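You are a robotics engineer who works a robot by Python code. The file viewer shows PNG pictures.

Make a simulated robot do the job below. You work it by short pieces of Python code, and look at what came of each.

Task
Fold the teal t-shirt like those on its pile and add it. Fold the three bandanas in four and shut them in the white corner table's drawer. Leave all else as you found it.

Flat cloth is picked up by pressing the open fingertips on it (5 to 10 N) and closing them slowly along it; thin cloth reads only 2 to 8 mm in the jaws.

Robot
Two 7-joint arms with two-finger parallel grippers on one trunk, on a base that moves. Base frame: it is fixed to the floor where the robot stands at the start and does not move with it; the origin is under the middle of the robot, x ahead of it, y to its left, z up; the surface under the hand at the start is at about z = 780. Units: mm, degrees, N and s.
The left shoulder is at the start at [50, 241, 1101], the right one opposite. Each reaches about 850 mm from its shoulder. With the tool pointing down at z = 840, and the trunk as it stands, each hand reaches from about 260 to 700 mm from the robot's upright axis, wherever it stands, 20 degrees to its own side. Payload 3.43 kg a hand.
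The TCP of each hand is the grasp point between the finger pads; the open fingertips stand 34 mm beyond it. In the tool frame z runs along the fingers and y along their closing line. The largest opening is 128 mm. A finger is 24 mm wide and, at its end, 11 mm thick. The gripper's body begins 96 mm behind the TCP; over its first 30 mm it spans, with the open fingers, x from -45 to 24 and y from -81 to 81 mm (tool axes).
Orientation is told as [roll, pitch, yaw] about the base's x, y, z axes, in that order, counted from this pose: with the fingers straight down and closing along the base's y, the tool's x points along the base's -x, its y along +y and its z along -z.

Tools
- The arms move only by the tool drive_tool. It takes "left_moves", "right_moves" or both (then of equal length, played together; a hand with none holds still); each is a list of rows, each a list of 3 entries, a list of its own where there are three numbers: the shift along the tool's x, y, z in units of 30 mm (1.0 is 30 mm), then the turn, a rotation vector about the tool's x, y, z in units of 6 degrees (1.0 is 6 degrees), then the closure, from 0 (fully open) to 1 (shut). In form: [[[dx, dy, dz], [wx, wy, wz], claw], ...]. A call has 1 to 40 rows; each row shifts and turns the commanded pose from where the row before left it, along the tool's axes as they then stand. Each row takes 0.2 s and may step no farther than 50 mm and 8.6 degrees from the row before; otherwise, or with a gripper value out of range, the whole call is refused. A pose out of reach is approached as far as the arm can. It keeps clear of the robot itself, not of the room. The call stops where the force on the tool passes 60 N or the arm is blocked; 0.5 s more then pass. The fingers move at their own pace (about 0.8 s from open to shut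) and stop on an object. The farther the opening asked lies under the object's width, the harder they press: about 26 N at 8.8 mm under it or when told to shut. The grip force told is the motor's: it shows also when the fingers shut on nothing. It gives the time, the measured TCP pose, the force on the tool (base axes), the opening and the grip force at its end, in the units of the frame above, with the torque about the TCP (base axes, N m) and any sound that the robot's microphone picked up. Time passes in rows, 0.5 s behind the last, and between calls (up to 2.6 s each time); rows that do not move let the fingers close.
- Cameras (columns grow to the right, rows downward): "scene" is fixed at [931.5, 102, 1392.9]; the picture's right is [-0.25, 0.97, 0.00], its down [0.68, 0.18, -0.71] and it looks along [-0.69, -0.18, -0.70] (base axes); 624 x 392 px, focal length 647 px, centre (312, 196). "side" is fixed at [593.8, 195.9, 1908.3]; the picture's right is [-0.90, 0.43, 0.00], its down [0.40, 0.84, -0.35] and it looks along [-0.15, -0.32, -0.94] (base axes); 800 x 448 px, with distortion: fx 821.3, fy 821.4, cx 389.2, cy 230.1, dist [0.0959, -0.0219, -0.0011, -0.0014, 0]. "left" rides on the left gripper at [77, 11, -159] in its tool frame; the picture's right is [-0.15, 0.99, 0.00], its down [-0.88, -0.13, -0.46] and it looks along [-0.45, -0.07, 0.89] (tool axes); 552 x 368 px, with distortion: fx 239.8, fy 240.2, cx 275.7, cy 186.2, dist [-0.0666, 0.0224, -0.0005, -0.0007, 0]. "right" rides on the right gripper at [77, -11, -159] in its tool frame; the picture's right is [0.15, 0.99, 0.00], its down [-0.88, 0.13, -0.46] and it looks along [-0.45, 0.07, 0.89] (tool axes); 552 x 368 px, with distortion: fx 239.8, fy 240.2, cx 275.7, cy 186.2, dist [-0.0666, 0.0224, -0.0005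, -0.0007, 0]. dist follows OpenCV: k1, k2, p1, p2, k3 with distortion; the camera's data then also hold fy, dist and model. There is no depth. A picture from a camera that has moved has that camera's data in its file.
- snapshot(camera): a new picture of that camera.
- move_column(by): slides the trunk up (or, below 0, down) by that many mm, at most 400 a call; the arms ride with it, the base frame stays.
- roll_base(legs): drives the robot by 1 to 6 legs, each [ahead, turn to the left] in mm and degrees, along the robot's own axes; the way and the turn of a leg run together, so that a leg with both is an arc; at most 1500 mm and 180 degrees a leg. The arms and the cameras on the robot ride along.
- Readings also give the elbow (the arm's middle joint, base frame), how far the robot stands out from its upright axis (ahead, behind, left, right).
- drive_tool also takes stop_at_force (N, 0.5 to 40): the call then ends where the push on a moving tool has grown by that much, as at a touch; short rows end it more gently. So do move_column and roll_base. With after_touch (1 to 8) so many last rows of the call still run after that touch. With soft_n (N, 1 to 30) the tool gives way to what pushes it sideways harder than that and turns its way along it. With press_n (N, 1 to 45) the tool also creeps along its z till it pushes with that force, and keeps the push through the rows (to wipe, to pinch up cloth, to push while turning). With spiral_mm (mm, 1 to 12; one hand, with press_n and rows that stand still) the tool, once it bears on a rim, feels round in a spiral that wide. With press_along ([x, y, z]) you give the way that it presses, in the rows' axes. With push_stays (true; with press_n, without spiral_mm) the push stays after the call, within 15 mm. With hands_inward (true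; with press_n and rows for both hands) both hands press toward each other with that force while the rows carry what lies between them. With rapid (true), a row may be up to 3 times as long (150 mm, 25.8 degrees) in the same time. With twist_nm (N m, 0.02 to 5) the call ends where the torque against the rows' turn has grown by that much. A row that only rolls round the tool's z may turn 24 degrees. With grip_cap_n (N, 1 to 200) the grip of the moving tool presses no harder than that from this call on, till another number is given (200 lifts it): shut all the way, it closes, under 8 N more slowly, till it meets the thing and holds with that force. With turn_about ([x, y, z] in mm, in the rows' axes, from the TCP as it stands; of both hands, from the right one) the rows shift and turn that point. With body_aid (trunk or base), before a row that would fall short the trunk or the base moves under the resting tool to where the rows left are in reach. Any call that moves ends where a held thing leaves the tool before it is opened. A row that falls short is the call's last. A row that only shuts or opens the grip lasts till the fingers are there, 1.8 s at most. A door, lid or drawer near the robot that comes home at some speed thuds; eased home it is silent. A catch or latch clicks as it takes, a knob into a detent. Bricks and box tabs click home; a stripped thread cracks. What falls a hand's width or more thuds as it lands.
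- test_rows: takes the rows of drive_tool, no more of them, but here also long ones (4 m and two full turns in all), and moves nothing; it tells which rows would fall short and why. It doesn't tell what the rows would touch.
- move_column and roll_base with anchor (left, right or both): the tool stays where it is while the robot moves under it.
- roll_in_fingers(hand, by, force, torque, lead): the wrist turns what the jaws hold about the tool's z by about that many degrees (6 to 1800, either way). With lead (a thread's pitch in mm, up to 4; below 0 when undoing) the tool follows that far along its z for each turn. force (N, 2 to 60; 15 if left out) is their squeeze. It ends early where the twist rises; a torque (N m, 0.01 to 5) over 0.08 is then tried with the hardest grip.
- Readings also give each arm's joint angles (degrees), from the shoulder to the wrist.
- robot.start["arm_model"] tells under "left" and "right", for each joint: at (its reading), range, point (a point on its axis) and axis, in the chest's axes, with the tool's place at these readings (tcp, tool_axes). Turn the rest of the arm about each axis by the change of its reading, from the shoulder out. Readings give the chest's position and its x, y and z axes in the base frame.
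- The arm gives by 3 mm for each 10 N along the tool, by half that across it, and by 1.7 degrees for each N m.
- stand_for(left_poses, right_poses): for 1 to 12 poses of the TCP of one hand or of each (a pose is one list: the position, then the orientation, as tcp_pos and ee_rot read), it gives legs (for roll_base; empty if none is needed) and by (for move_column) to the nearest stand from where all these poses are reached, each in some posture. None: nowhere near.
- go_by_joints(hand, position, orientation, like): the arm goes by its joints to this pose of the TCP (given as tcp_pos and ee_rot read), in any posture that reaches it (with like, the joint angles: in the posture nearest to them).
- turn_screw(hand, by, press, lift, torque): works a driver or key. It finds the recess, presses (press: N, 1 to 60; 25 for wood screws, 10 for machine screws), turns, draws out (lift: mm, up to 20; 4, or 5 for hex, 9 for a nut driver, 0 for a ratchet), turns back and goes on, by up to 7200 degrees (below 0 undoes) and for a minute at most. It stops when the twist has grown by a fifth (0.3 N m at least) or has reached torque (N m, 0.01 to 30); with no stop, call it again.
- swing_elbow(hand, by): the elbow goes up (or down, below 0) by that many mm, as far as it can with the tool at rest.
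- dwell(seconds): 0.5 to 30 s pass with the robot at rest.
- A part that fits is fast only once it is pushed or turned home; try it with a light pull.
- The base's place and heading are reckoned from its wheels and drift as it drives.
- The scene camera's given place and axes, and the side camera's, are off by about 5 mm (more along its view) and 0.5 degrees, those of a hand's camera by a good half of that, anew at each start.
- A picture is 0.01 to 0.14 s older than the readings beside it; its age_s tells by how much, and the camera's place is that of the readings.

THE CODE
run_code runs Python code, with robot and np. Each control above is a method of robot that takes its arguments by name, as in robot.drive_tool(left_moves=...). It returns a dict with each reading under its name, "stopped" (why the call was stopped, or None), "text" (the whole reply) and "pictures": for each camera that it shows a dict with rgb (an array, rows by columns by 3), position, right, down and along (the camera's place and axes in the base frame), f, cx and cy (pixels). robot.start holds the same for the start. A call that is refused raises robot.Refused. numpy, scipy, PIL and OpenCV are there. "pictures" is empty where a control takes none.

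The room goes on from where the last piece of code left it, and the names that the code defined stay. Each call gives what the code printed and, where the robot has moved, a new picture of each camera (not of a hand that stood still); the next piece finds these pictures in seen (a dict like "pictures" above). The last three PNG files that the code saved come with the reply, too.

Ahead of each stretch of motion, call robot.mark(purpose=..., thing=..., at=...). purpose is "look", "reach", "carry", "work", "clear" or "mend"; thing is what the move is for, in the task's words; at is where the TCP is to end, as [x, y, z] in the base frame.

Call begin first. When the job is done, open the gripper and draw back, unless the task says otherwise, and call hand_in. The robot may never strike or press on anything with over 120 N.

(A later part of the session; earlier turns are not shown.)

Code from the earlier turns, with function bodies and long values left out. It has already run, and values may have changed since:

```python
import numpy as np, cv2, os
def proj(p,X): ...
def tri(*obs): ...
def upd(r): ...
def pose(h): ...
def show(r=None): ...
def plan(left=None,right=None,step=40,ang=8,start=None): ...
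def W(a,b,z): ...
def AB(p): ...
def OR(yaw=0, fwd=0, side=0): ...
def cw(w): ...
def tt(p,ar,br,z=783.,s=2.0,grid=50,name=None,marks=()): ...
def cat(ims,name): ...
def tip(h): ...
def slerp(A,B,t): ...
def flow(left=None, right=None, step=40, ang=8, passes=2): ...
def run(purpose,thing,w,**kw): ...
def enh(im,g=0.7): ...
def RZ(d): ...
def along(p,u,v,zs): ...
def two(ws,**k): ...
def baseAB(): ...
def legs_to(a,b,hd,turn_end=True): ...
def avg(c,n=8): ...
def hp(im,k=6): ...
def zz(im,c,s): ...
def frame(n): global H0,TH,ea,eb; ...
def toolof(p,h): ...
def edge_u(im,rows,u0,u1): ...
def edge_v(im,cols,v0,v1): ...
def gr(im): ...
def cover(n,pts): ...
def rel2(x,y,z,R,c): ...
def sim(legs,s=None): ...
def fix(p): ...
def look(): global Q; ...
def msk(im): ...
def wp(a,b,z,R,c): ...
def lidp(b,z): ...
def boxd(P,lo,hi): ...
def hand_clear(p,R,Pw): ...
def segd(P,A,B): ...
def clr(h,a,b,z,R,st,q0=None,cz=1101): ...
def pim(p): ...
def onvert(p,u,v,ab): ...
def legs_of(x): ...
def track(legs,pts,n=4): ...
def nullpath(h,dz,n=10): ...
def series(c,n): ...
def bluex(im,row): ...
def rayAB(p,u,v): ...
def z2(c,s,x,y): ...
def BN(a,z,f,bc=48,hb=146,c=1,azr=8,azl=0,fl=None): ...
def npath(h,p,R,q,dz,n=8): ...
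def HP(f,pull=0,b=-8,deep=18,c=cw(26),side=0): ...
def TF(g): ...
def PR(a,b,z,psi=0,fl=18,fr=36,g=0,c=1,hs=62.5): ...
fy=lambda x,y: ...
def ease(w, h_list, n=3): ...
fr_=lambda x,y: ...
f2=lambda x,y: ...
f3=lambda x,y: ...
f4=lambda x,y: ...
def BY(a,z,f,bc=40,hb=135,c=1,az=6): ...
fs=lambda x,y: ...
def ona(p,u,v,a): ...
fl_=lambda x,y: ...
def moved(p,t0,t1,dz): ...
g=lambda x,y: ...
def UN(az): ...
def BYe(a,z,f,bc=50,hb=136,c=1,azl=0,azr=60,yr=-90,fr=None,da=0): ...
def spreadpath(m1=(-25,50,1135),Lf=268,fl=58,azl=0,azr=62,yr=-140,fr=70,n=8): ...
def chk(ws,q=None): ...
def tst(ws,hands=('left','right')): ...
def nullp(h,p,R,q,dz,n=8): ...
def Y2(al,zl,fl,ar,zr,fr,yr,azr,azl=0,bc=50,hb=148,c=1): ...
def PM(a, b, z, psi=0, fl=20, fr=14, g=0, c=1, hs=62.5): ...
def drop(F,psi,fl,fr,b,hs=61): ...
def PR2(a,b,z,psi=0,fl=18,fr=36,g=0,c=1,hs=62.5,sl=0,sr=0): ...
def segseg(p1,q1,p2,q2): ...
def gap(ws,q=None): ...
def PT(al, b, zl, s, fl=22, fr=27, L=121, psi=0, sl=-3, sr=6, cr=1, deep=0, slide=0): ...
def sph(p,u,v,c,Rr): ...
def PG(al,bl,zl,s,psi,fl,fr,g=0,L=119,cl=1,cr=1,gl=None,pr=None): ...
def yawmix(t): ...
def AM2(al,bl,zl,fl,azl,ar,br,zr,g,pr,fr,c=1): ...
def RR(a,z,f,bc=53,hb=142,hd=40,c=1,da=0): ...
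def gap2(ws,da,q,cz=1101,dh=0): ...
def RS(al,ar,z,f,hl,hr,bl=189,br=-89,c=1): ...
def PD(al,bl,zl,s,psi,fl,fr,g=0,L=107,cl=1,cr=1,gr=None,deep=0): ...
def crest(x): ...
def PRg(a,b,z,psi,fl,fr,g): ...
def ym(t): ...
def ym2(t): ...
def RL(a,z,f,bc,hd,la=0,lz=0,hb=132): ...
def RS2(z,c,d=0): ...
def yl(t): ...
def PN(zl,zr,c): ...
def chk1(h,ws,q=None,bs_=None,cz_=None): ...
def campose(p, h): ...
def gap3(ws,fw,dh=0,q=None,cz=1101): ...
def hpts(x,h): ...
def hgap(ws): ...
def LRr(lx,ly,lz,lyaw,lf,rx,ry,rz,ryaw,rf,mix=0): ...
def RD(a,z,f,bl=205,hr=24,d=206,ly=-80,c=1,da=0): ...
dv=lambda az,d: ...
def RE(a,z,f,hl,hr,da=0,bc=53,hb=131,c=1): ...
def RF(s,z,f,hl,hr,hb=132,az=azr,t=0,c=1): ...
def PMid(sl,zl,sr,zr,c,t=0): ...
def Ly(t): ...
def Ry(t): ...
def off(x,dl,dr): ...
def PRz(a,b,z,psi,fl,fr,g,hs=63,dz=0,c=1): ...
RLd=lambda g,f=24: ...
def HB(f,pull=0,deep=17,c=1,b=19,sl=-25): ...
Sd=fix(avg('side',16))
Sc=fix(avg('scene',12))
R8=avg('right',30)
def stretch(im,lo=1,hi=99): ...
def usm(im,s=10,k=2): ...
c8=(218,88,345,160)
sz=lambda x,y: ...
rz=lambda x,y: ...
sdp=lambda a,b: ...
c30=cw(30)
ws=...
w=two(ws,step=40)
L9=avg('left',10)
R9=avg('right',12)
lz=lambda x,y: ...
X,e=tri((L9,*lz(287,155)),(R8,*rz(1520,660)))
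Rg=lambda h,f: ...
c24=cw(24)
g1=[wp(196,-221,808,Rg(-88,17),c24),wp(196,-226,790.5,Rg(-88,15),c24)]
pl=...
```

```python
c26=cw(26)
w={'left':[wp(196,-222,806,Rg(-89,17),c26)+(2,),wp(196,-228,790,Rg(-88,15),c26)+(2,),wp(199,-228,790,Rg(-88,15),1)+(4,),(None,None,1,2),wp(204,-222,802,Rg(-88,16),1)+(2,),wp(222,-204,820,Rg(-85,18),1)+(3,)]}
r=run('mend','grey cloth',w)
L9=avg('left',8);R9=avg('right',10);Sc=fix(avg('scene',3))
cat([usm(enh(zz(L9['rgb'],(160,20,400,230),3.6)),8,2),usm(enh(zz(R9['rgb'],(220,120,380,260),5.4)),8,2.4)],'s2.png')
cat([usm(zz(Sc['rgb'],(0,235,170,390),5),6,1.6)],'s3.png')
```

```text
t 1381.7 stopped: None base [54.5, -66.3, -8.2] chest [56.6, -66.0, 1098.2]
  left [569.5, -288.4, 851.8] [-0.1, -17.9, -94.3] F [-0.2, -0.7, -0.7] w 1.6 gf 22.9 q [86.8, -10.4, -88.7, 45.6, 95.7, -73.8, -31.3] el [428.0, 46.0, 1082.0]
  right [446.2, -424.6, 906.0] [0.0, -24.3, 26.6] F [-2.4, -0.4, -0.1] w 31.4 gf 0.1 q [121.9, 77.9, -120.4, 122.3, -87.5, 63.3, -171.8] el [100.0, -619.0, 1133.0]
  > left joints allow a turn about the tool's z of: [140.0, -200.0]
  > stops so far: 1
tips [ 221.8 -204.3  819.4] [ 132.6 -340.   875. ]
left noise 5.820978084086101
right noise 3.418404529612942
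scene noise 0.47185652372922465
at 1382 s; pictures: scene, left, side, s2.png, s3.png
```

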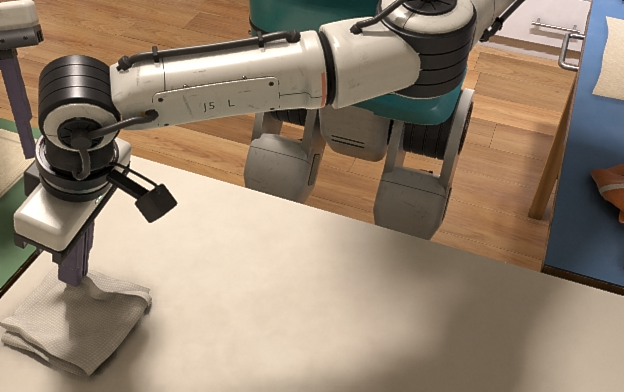

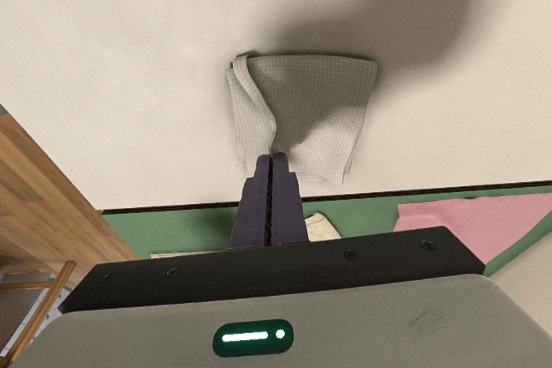

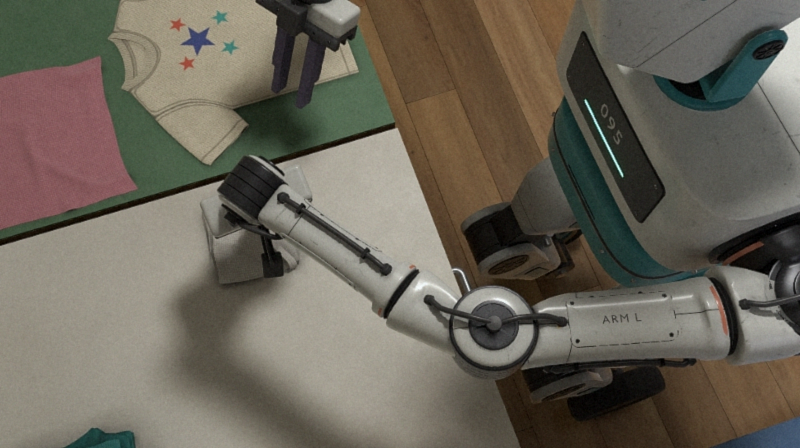

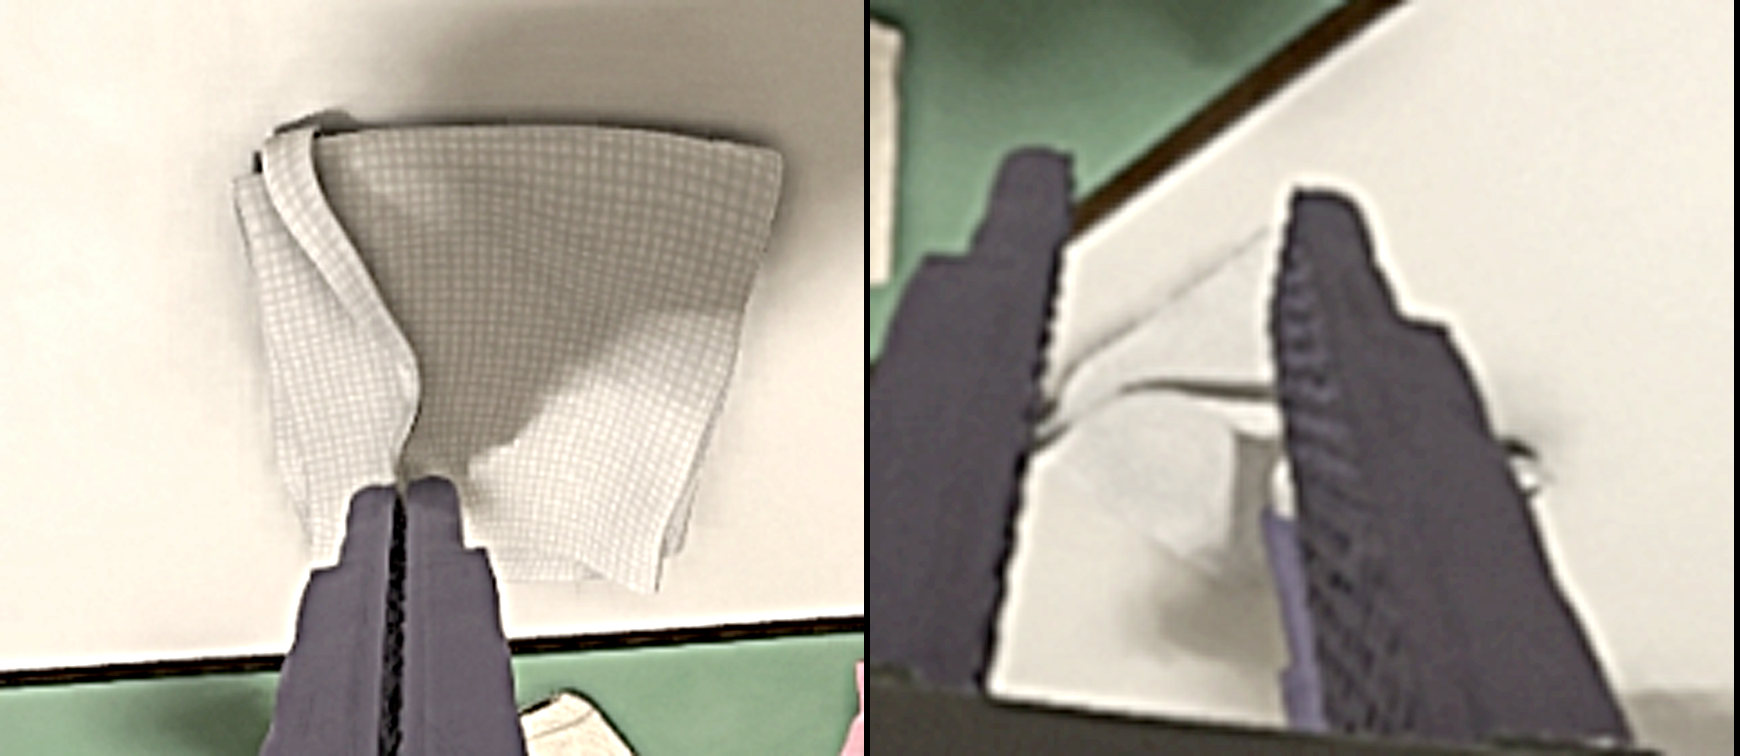

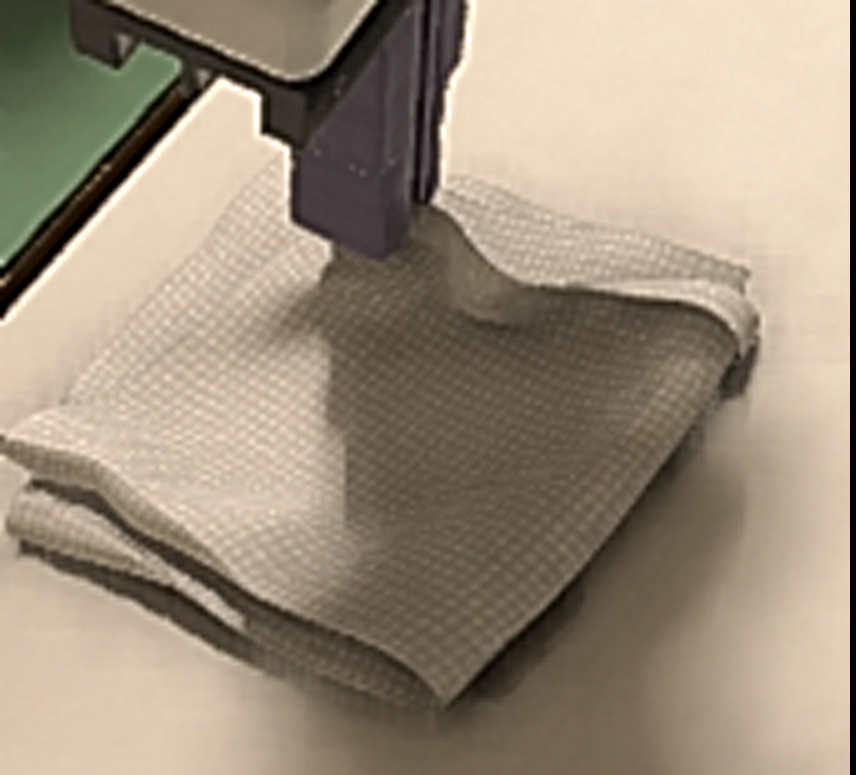

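```python
ws=[wp(214,-196,846,Rg(-87,26),1),wp(206,-168,873,Rg(-89,38),1),wp(203,-128,884,Rg(-90,50),1)]
chk1('left',ws)
r=run('mend','grey cloth',flow(left=ws,step=14,ang=5,passes=1))
L9=avg('left',8);R9=avg('right',10);Sc=fix(avg('scene',3));Sd=fix(avg('side',6))
cat([usm(enh(zz(L9['rgb'],(160,20,440,230),3.4)),8,2),usm(enh(zz(R9['rgb'],(220,120,400,260),5)),8,2.4)],'s4.png')
cat([usm(zz(Sc['rgb'],(0,215,200,390),4.4),6,1.6),usm(enh(zz(Sd['rgb'],(180,160,340,320),4.8)),6,2)],'s1.png')
```

```text
l [ 214. -196.  846.] e0 [ 86  -1 -85  59  97 -70 -31] elbow [  34.  167. 1079.] wrist [ 208.  -78. 1089.]
l [ 206. -168.  873.] e0 [ 82  13 -79  73 100 -64 -35] elbow [  27.  240. 1057.] wrist [ 203.   -2. 1086.]
l [ 203. -128.  884.] e0 [ 73  24 -72  80 107 -60 -46] elbow [   2.  300. 1022.] wrist [ 203.   79. 1058.]
t 1384.2 stopped: None base [54.5, -66.3, -8.2] chest [56.6, -66.0, 1099.7]
  left [566.3, -194.2, 905.3] [0.0, -50.1, -99.2] F [0.1, -0.3, 0.2] w 1.6 gf 22.7 q [73.3, 25.0, -72.2, 81.0, 106.7, -59.2, -45.4] el [434.0, 236.0, 1022.0]
  right [446.2, -424.7, 905.9] [0.1, -24.3, 26.6] F [-1.8, -0.4, 0.0] w 31.4 gf 0.0 q [121.7, 78.0, -120.5, 122.3, -87.7, 63.1, -171.8] el [100.0, -619.0, 1134.0]
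  > left joints allow a turn about the tool's z of: [120.0, -240.0]
  > stops so far: 1
tips [ 202.6 -127.5  883.5] [ 132.6 -340.1  874.9]
left noise 8.533237382705176
right noise 4.5367848353448474
scene noise 0.47192561737130206
side noise 2.097064422122577
at 1384 s; pictures: scene, left, side, s4.png, s1.png
```

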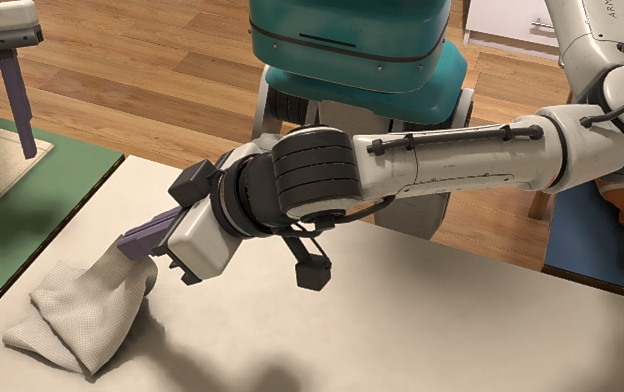

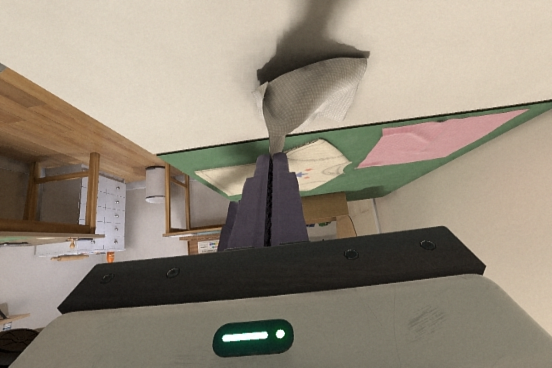

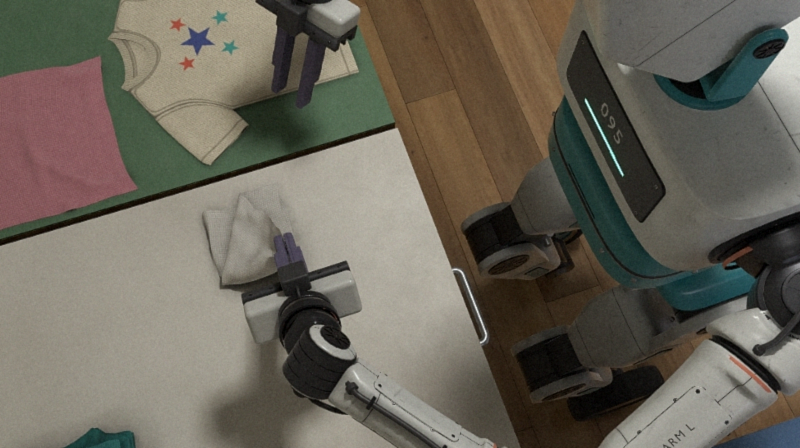

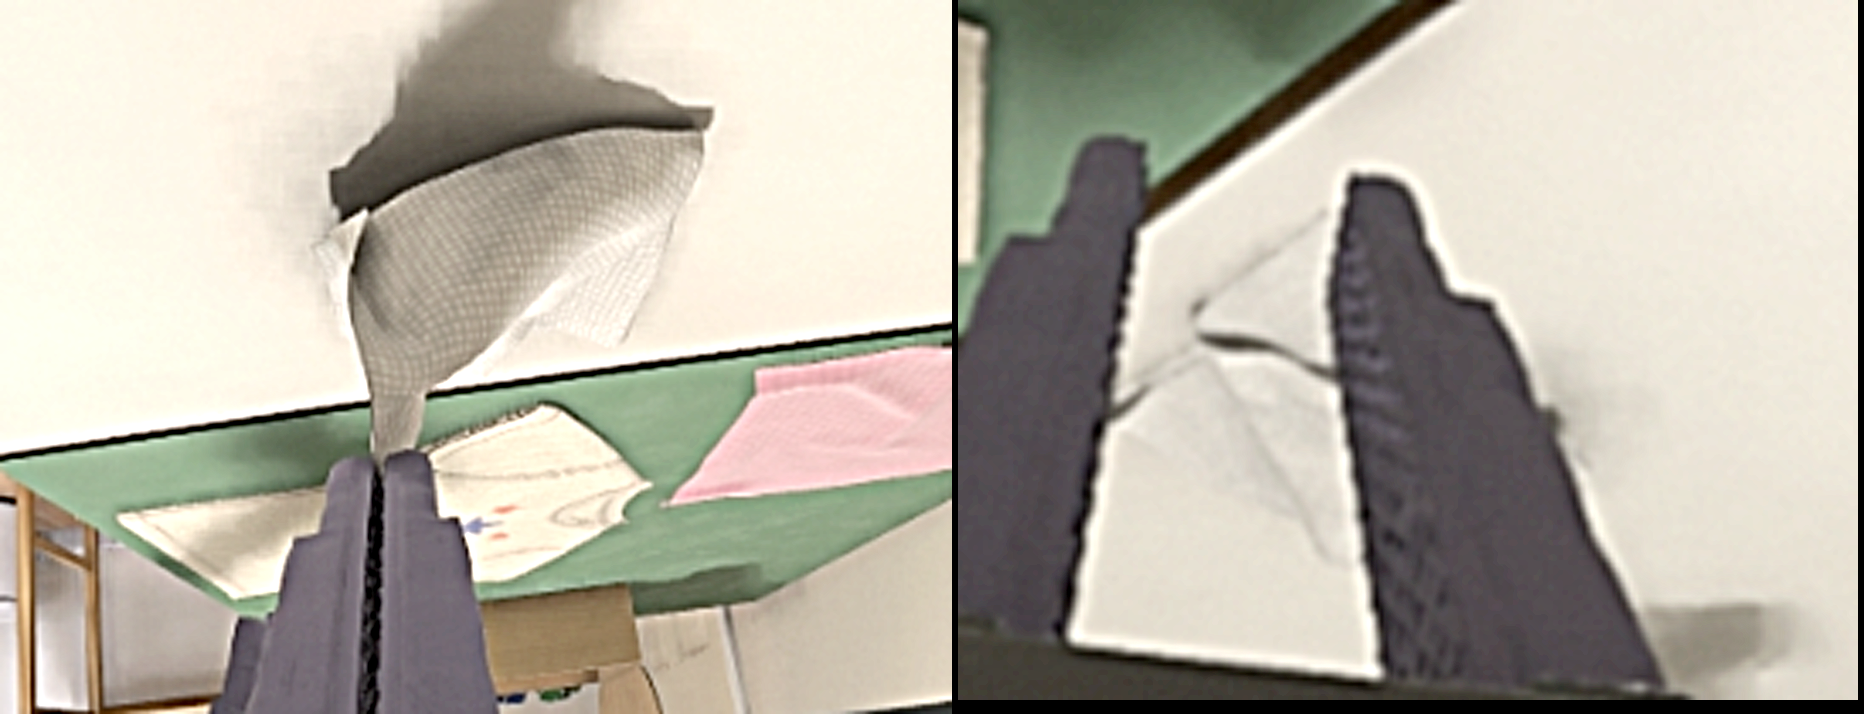

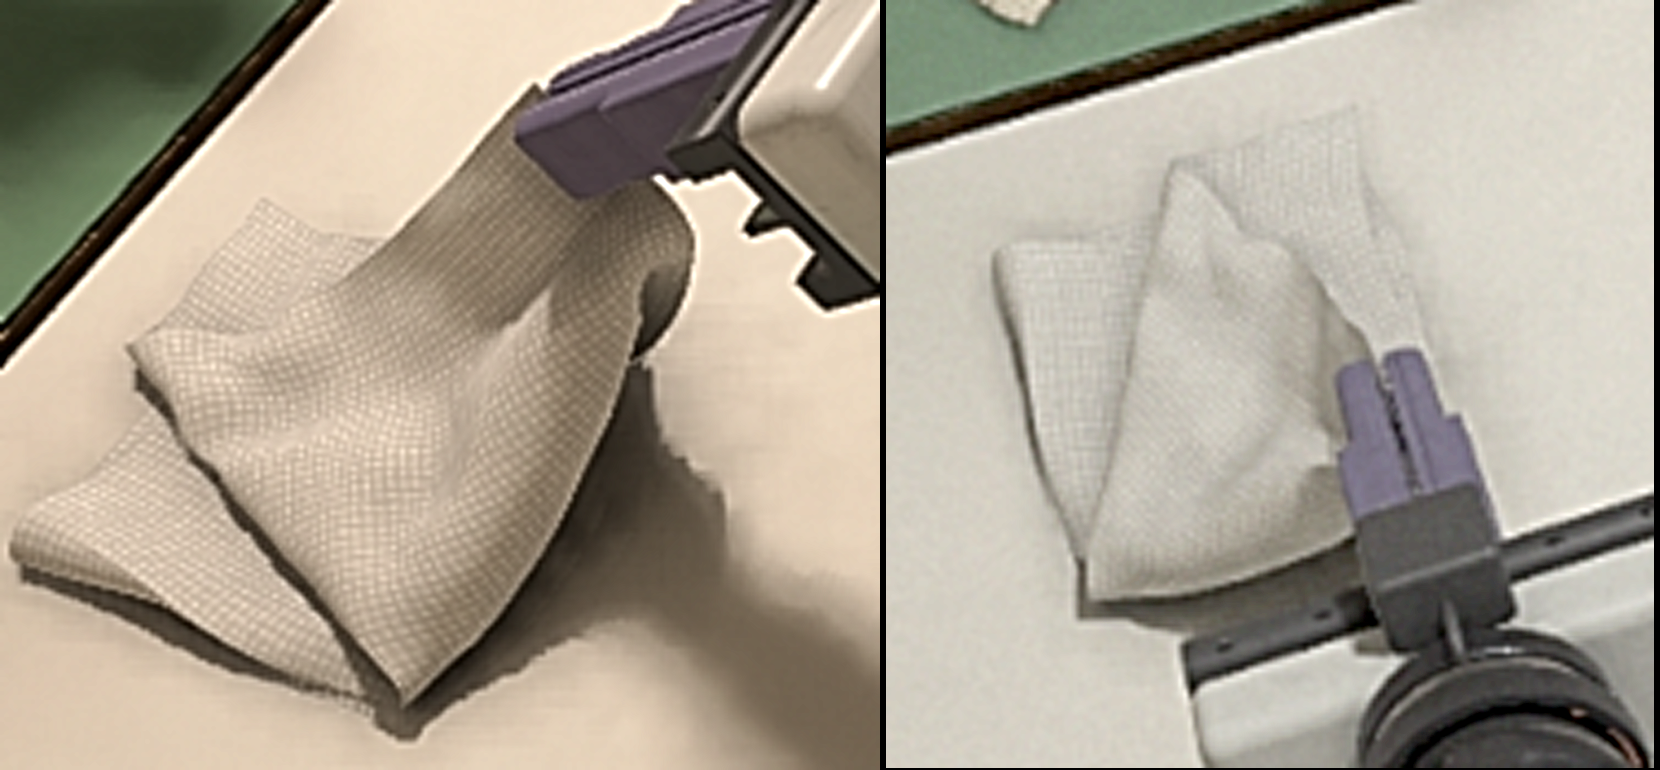

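```python
c60=cw(64)
ws=[wp(165,-305,858,RZ(34)@OR(0,34),c60),wp(192,-272,836,RZ(32)@OR(0,42),c60)]
chk1('right',ws);hgap([((*pose('left'),1),x) for x in ws])
r=run('mend','grey cloth',flow(right=ws,step=30,passes=1))
R9=avg('right',20)
cat([usm(stretch(zz(R9['rgb'],(190,110,380,260),7),12,99),10,2.2)],'s2.png')
```

```text
r [ 165. -305.  858.] e0 [ 116   76 -122  124  -99   48 -162] elbow [-176. -593. 1129.] wrist [  40. -389. 1082.]
r [ 192. -272.  836.] e0 [ 106   72 -121  124 -119   36 -145] elbow [-151. -585. 1120.] wrist [  39. -368. 1037.]
hand gap [139, 114]
t 1386.0 stopped: None base [54.5, -66.3, -8.2] chest [56.6, -66.0, 1099.0]
  left [566.2, -194.7, 905.7] [0.0, -50.0, -99.2] F [-0.6, 0.0, 0.9] w 1.6 gf 22.9 q [73.4, 24.9, -72.2, 81.0, 106.6, -59.3, -45.2] el [435.0, 236.0, 1022.0]
  right [506.8, -369.5, 861.5] [0.0, -41.8, 22.9] F [-1.1, 0.5, 1.6] w 63.4 gf 0.0 q [109.6, 70.9, -125.1, 124.2, -118.0, 35.3, -144.5] el [141.0, -613.0, 1127.0]
  > right joints allow a turn about the tool's z of: [320.0, -40.0]
  > stops so far: 1
tips [ 202.6 -128.   883.8] [ 191.4 -272.   836.2]
right noise 5.108415193456257
at 1386 s; pictures: scene, right, side, s2.png
```

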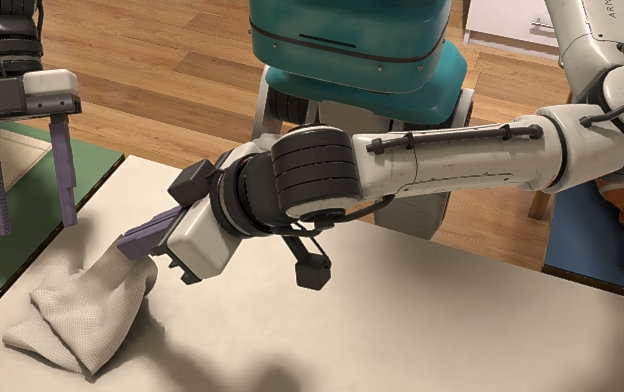

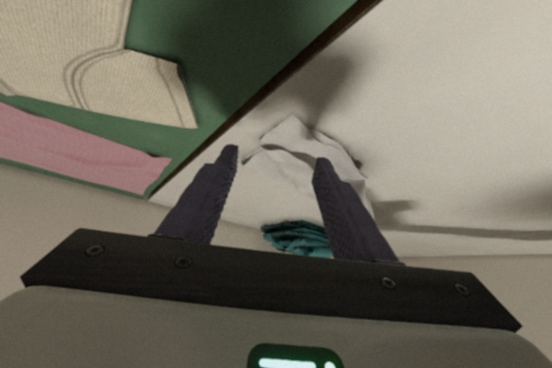

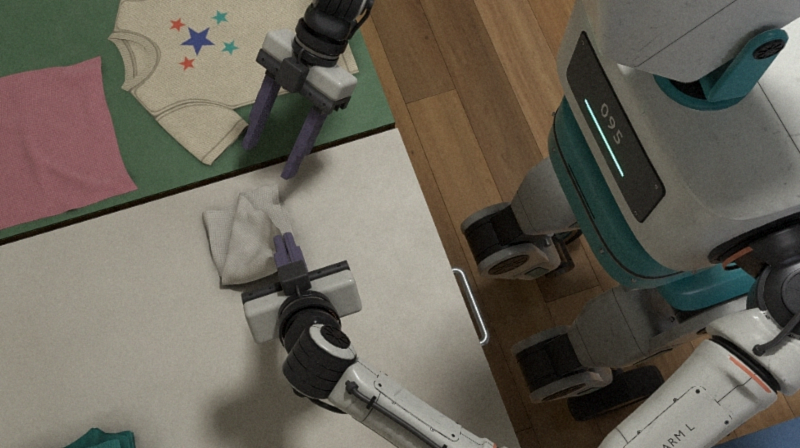

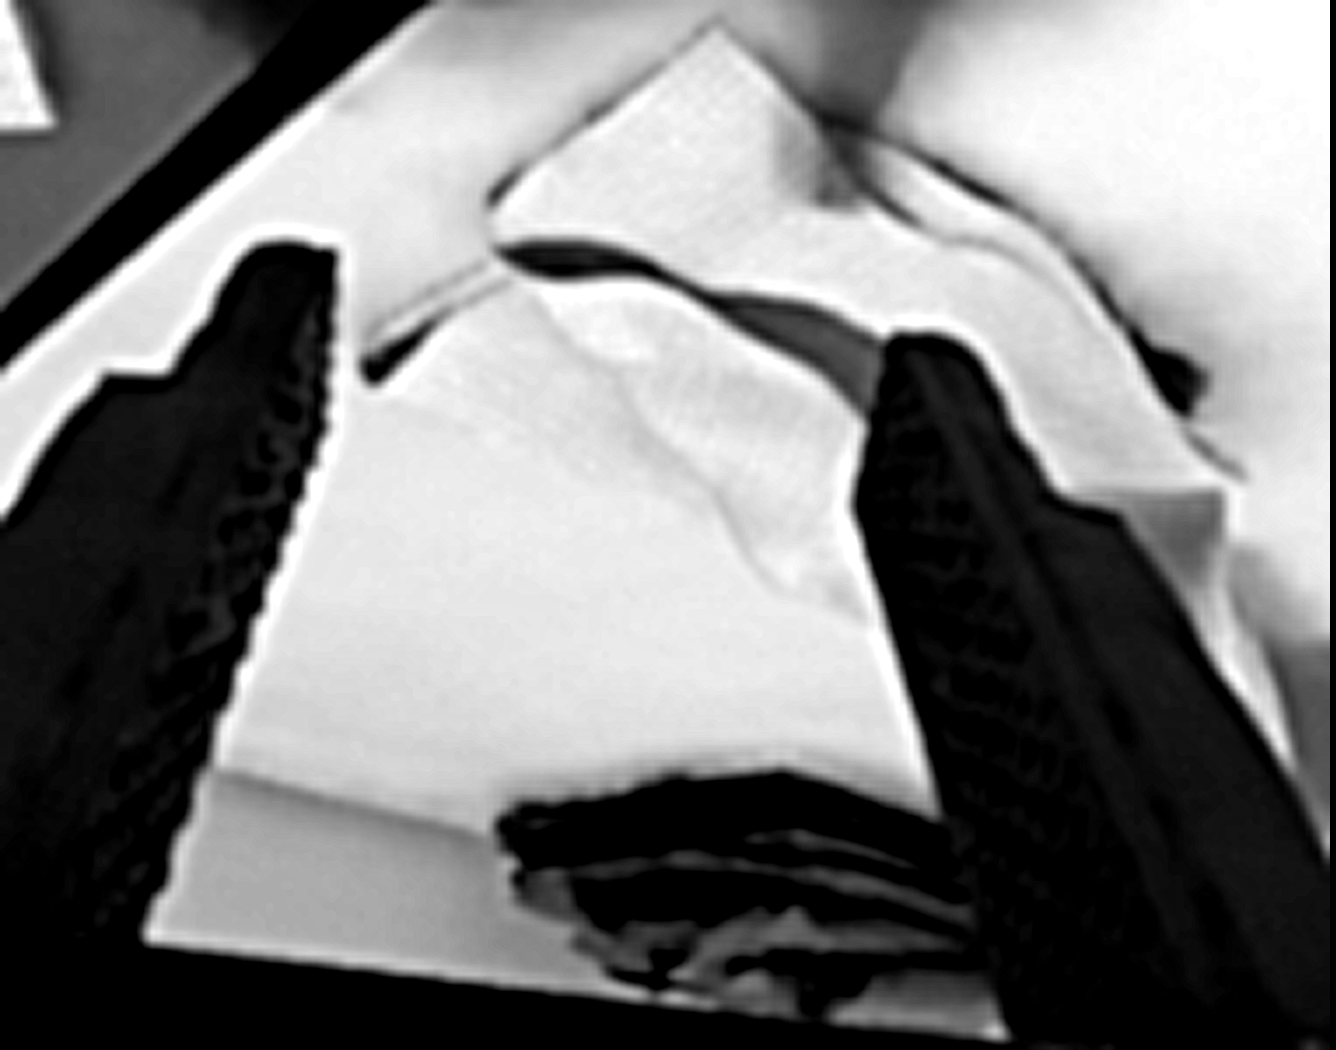

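```python
Sd=fix(avg('side',30));L9=avg('left',20)
cat([usm(stretch(zz(Sd['rgb'],(215,175,315,275),9),8,99.5),9,2.2),usm(stretch(zz(L9['rgb'],(235,45,345,165),7.5),12,99.5),8,2)],'s3.png')
rz2=lambda x,y:z2((190,110),7,x,y)
for k,uv in dict(E=(497,250),h3a=(700,290),h3b=(880,335),h4=(860,410),kink=(1230,490),kink2=(1085,490),up=(1310,740),c2=(715,20)).items(): print(k,along(R9,*rz2(*uv),[785,800,820,840,860]))
print(proj(R9,W(*tip('left'))))
```

```text
side noise 2.356111391879389
left noise 4.972332992221342
E [[249.0, -255.0, 785.0], [227.0, -268.0, 800.0], [198.0, -286.0, 820.0], [169.0, -303.0, 840.0], [140.0, -321.0, 860.0]]
h3a [[234.0, -223.0, 785.0], [213.0, -240.0, 800.0], [186.0, -262.0, 820.0], [159.0, -284.0, 840.0], [132.0, -306.0, 860.0]]
h3b [[221.0, -192.0, 785.0], [202.0, -212.0, 800.0], [177.0, -238.0, 820.0], [152.0, -264.0, 840.0], [126.0, -291.0, 860.0]]
h4 [[244.0, -172.0, 785.0], [223.0, -194.0, 800.0], [194.0, -223.0, 820.0], [166.0, -252.0, 840.0], [137.0, -281.0, 860.0]]
kink [[212.0, -98.0, 785.0], [194.0, -128.0, 800.0], [170.0, -167.0, 820.0], [146.0, -206.0, 840.0], [122.0, -246.0, 860.0]]
kink2 [[234.0, -116.0, 785.0], [214.0, -144.0, 800.0], [187.0, -180.0, 820.0], [160.0, -217.0, 840.0], [133.0, -254.0, 860.0]]
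up [[293.0, 74.0, 785.0], [267.0, 27.0, 800.0], [231.0, -37.0, 820.0], [196.0, -100.0, 840.0], [161.0, -163.0, 860.0]]
c2 [[179.0, -269.0, 785.0], [165.0, -280.0, 800.0], [145.0, -296.0, 820.0], [126.0, -312.0, 840.0], [106.0, -327.0, 860.0]]
[[360.7 246.7]]
at 1386 s; pictures: s3.png
```

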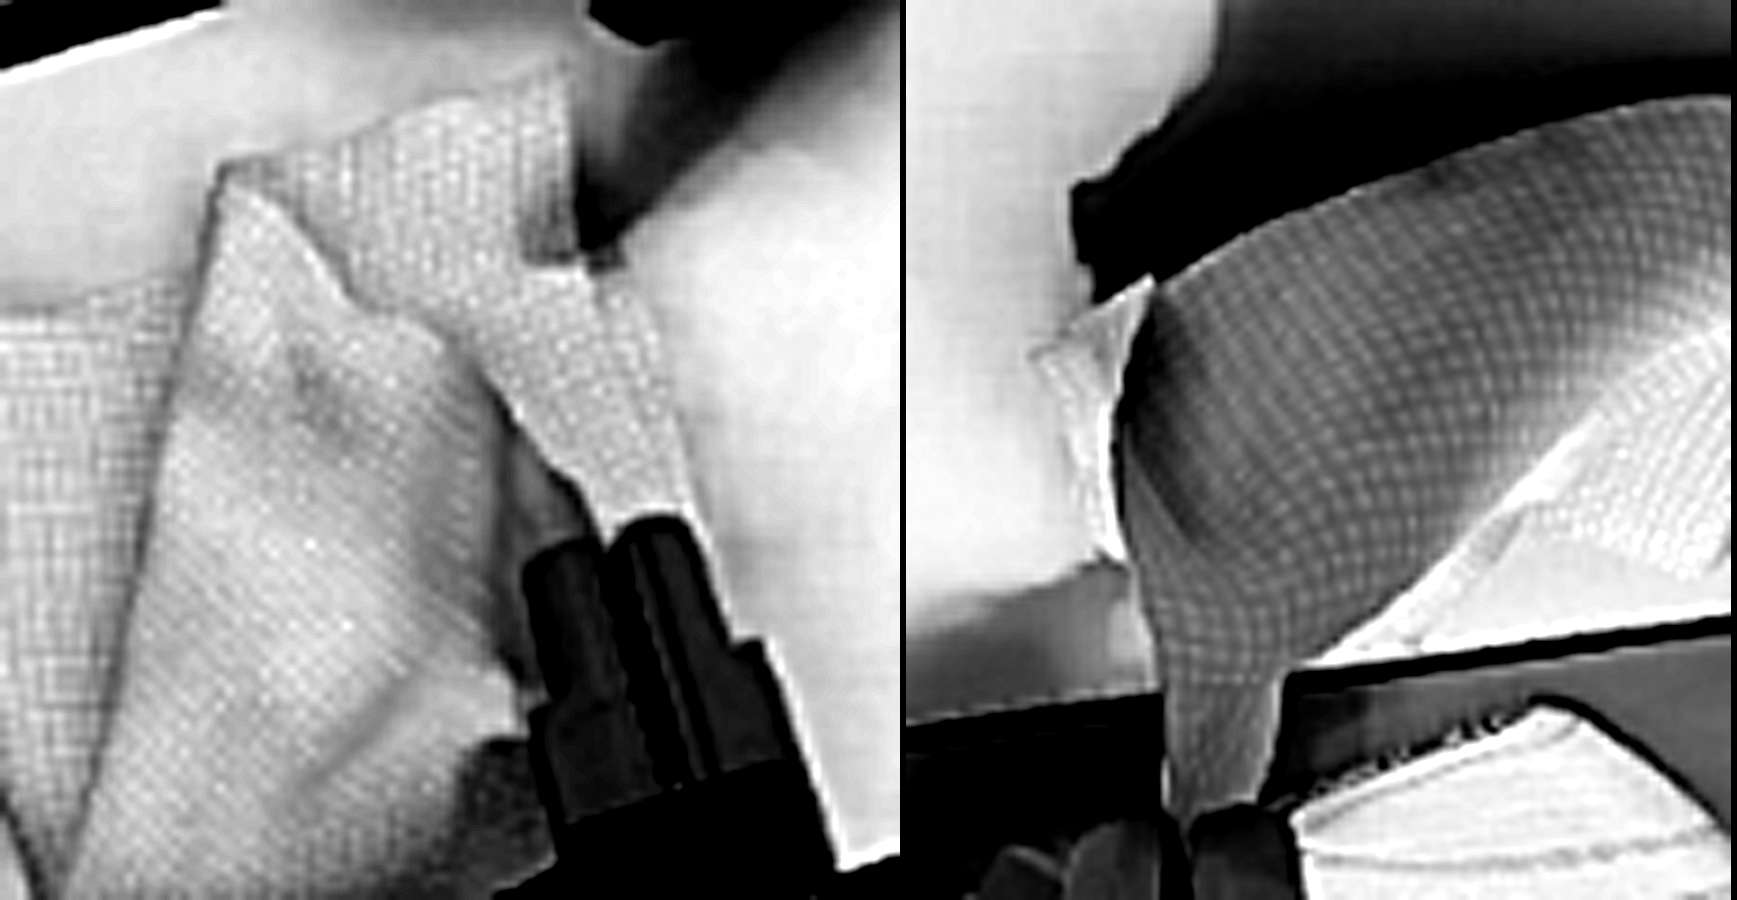

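```python
c28=cw(28)
R3=RZ(4)@OR(-180,22)
Rs=Rg(-90,40)
def Lt(t): return TF(22*t)@RZ(-90-86*t)@OR(0,40*(1-t))
Rr0=pose('right')[1];Rr1=RZ(18)@OR(0,26)
wl=[wp(232,-120,858,Rg(-90,46),1)+(3,),wp(254,-112,816,Rs,1)+(3,),(None,None,cw(22),3),wp(252,-100,846,Lt(0.1),c28),wp(230,-150,868,Lt(0.45),c28),wp(205,-215,856,Lt(0.8),c28),wp(196,-243,826,R3,c28)]
wr=[wp(178,-300,852,slerp(Rr0,Rr1,0.2),cw(50)),wp(165,-345,870,slerp(Rr0,Rr1,0.5),cw(40)),wp(158,-385,880,slerp(Rr0,Rr1,0.8),c30),wp(155,-400,884,slerp(Rr0,Rr1,0.9),c30),wp(152,-418,886,Rr1,c30),None,None]
wl2=[x if x[0] is not None else wl[1] for x in wl];wr2=[x if x is not None else wr[4] for x in wr]
chk(list(zip(wl2,wr2)));hgap(list(zip(wl2,wr2)));gap(list(zip(wl2,wr2)))
print(robot.test_rows(**plan(wl+[wp(204,-244,785,R3,c28)],wr+[None],1e4,1e3))['text'])
```

```text
l [ 232. -120.  858.] e0 [ 74  20 -74  70 106 -63 -51] | r [ 178. -300.  852.] e0 [ 114   76 -124  126 -110   43 -151] |
 l [ 254. -112.  816.] e0 [ 75  14 -76  60 104 -65 -55] | r [ 165. -345.  870.] e0 [ 119   82 -122  125 -101   53 -157] |
 l [ 254. -112.  816.] e0 [ 75  14 -76  60 104 -65 -55] | r [ 158. -385.  880.] e0 [ 122   84 -120  122  -96   62 -160] |
 l [ 252. -100.  846.] e0 [ 80  12 -76  55 105 -74 -62] | r [ 155. -400.  884.] e0 [ 123   85 -119  121  -94   65 -161] |
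 l [ 230. -150.  868.] e0 [ 90  -7 -83  41  99 -85 -83] | r [ 152. -418.  886.] e0 [ 123   86 -119  119  -93   68 -163] |
 l [ 205. -215.  856.] e1 [ 93 -21 -90  44  85 -84 -95] | r [ 152. -418.  886.] e0 [ 123   86 -119  119  -93   68 -163] |
 l [ 196. -243.  826.] e17 [ 86 -21 -90  58  64 -84 -97] | r [ 152. -418.  886.] e0 [ 123   86 -119  119  -93   68 -163] |
hand gap [139, 203, 243, 268, 220, 71, 31]
[ 232. -120.  858.] forearm gap 500 wrist gap 500
[ 254. -112.  816.] forearm gap 528 wrist gap 528
[ 254. -112.  816.] forearm gap 548 wrist gap 548
[ 252. -100.  846.] forearm gap 553 wrist gap 553
[ 230. -150.  868.] forearm gap 437 wrist gap 437
[ 205. -215.  856.] forearm gap 280 wrist gap 280
[ 196. -243.  826.] forearm gap 237 wrist gap 237
left hand would fall short: row 12, 13, 14 (row 12: the arm would meet the robot's body; short by 14.0 mm and 6.0 degrees; no clear posture reaches the last pose from here; it does with the tool turned by [-14.0, 1.0, -6.0] degrees about the base axes; with body_aid the robot looks for a place from which the rows are in reach)
at 1386 s; pictures: scene, side
```

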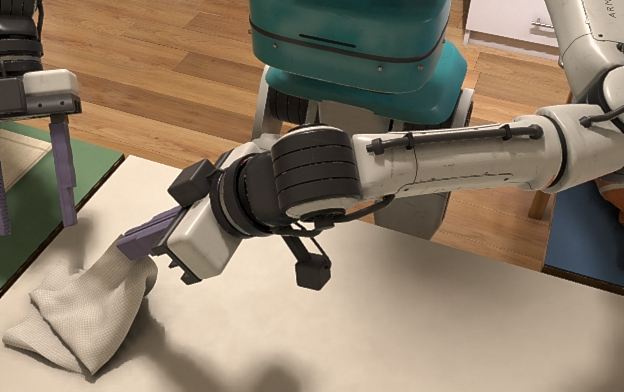

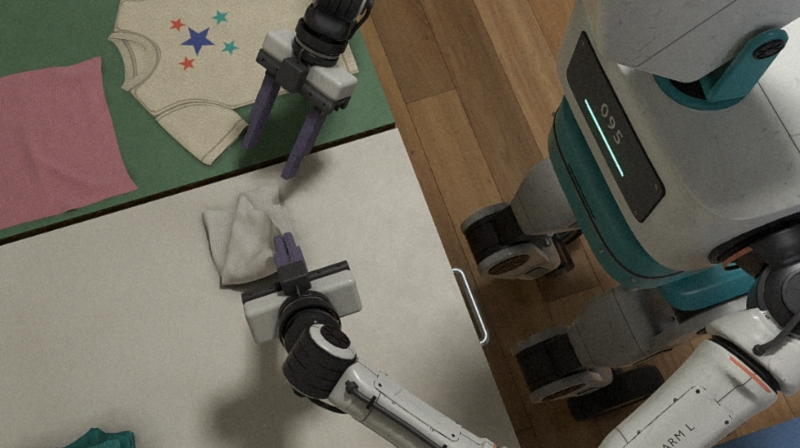

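```python
R3r=RZ(22)@R3
def Lt(t): return RZ(22*t)@TF(22*t)@RZ(-90-86*t)@OR(0,40*(1-t))
wl=[wp(232,-120,858,Rg(-90,46),1)+(3,),wp(254,-112,816,Rs,1)+(3,),(None,None,cw(22),3),wp(252,-96,842,Lt(0.1),c28),wp(225,-60,868,Lt(0.55),c28),wp(184,-42,866,Lt(1),c28)]
wr=[None,None,None,wp(190,-275,845,slerp(Rr0,RZ(32)@OR(0,30),0.25),cw(50)),wp(192,-276,860,slerp(Rr0,RZ(32)@OR(0,30),0.6),cw(38)),wp(195,-274,872,RZ(32)@OR(0,30),c30)]
hgap([(wl[i],wr[i]) for i in(3,4,5)]);gap([(wl[i],wr[i]) for i in(3,4,5)])
r=run('mend','grey cloth',{'left':wl,'right':wr})
if r and not r['stopped']:
    Sc=fix(avg('scene',3));Sd=fix(avg('side',8))
    cat([usm(zz(Sc['rgb'],(0,215,200,390),4.4),6,1.6),usm(enh(zz(Sd['rgb'],(180,160,340,320),4.8)),6,2)],'s4.png')
    track([[40,-22]],[tip('left'),tip('right')],2)
```

```text
hand gap [143, 164, 64]
[252. -96. 842.] forearm gap 477 wrist gap 477
[225. -60. 868.] forearm gap 391 wrist gap 391
[184. -42. 866.] forearm gap 266 wrist gap 266
t 1391.6 stopped: None base [54.5, -66.3, -8.2] chest [56.7, -66.0, 1101.2]
  left [545.0, -135.4, 897.7] [1.8, 22.0, -162.7] F [0.7, 1.1, -1.6] w 28.5 gf 0.0 q [98.6, 8.3, -97.0, 92.7, 77.0, -89.7, -69.9] el [449.0, 145.0, 1145.0]
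  right [515.6, -370.4, 901.6] [0.1, -30.1, 22.7] F [-0.7, 0.8, -1.1] w 31.4 gf 0.0 q [117.2, 62.6, -121.5, 117.2, -94.5, 50.3, -155.4] el [174.0, -598.0, 1164.0]
  > left joints allow a turn about the tool's z of: [100.0, -250.0]
  > right joints allow a turn about the tool's z of: [320.0, -10.0]
  > stops so far: 1
tips [183.9 -42.1 866.2] [ 195.4 -274.4  872.2]
scene noise 0.4723650701859426
side noise 2.1823625536182
[-301.  -59.  -10.] [[197.0, -140.0], [164.0, -371.0]]
[-282.  -64.  -21.] [[192.0, -239.0], [116.0, -459.0]]
at 1392 s; pictures: scene, right, left, side, s4.png
```

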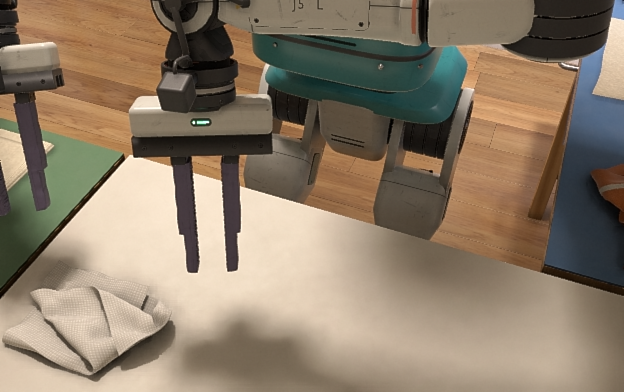

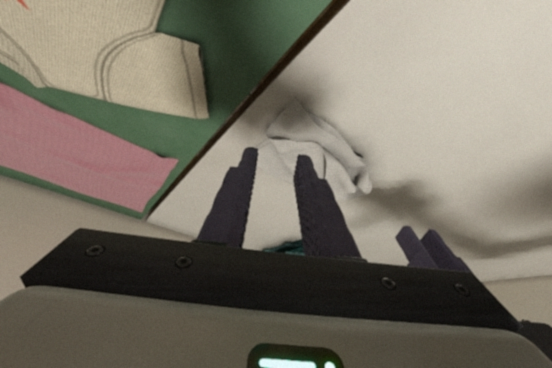

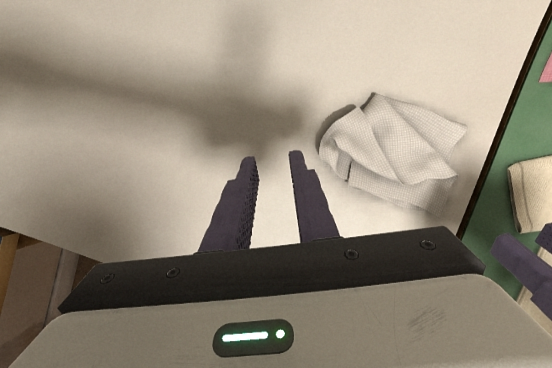

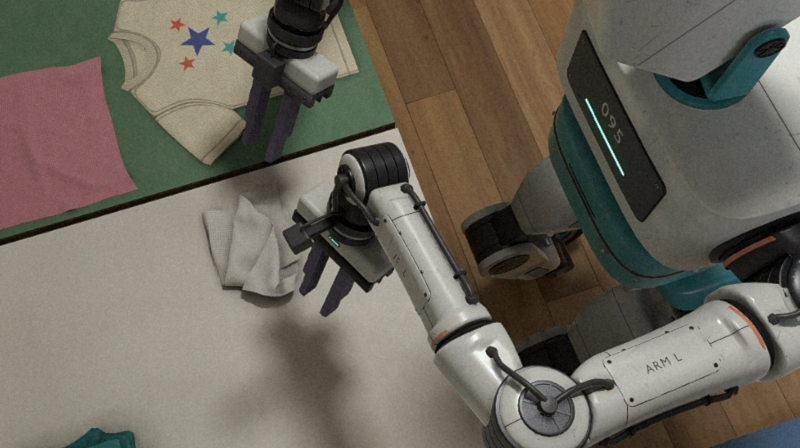

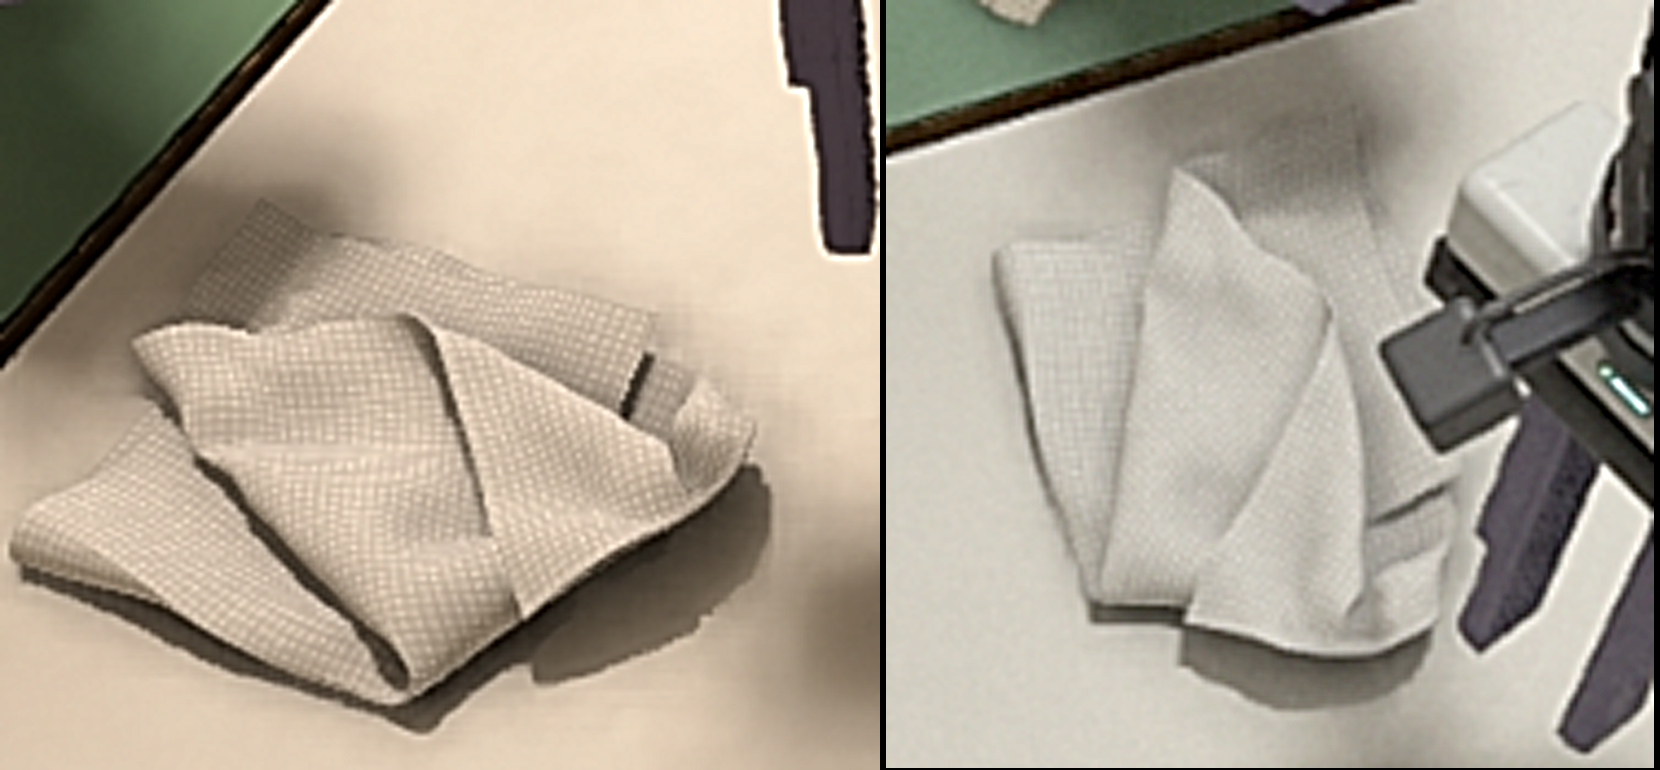

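```python
robot.mark(purpose='mend',thing='grey cloth',at=[float(v) for v in W(180,-239,898)])
r=upd(robot.roll_base(legs=[[40,-22]]));show(r);print(baseAB(),tip('left'),tip('right'))
L9=avg('left',10);Sd=fix(avg('side',4))
cat([usm(stretch(tt(L9,(160,330),(-300,-80),784,4,grid=0),8,99),8,2),usm(enh(tt(L9,(160,330),(-300,-80),784,4,grid=20)),8,2)],'s1.png')
```

```text
t 1393.4 stopped: None base [91.9, -80.6, -30.3] chest [92.3, -79.2, 1101.2]
  left [519.1, -326.1, 897.6] [1.8, 22.1, 175.3] F [-0.2, -0.6, 0.2] w 28.5 gf 0.0 q [98.6, 8.3, -97.0, 92.8, 76.9, -89.7, -69.8] el [535.0, -30.0, 1145.0]
  right [403.6, -532.3, 901.6] [0.0, -30.1, 0.3] F [-0.2, -0.1, 0.2] w 31.4 gf 0.1 q [117.2, 62.6, -121.5, 117.6, -95.2, 50.5, -154.3] el [3.0, -616.0, 1164.0]
  > stops so far: 1
(np.float64(-283.7776363166051), np.float64(-64.56120188762857), -21.0) [ 190.1 -239.3  866.1] [ 113.5 -458.6  872.2]
left noise 6.308174040376807
side noise 1.9287902401593962
at 1393 s; pictures: scene, right, left, side, s1.png
```

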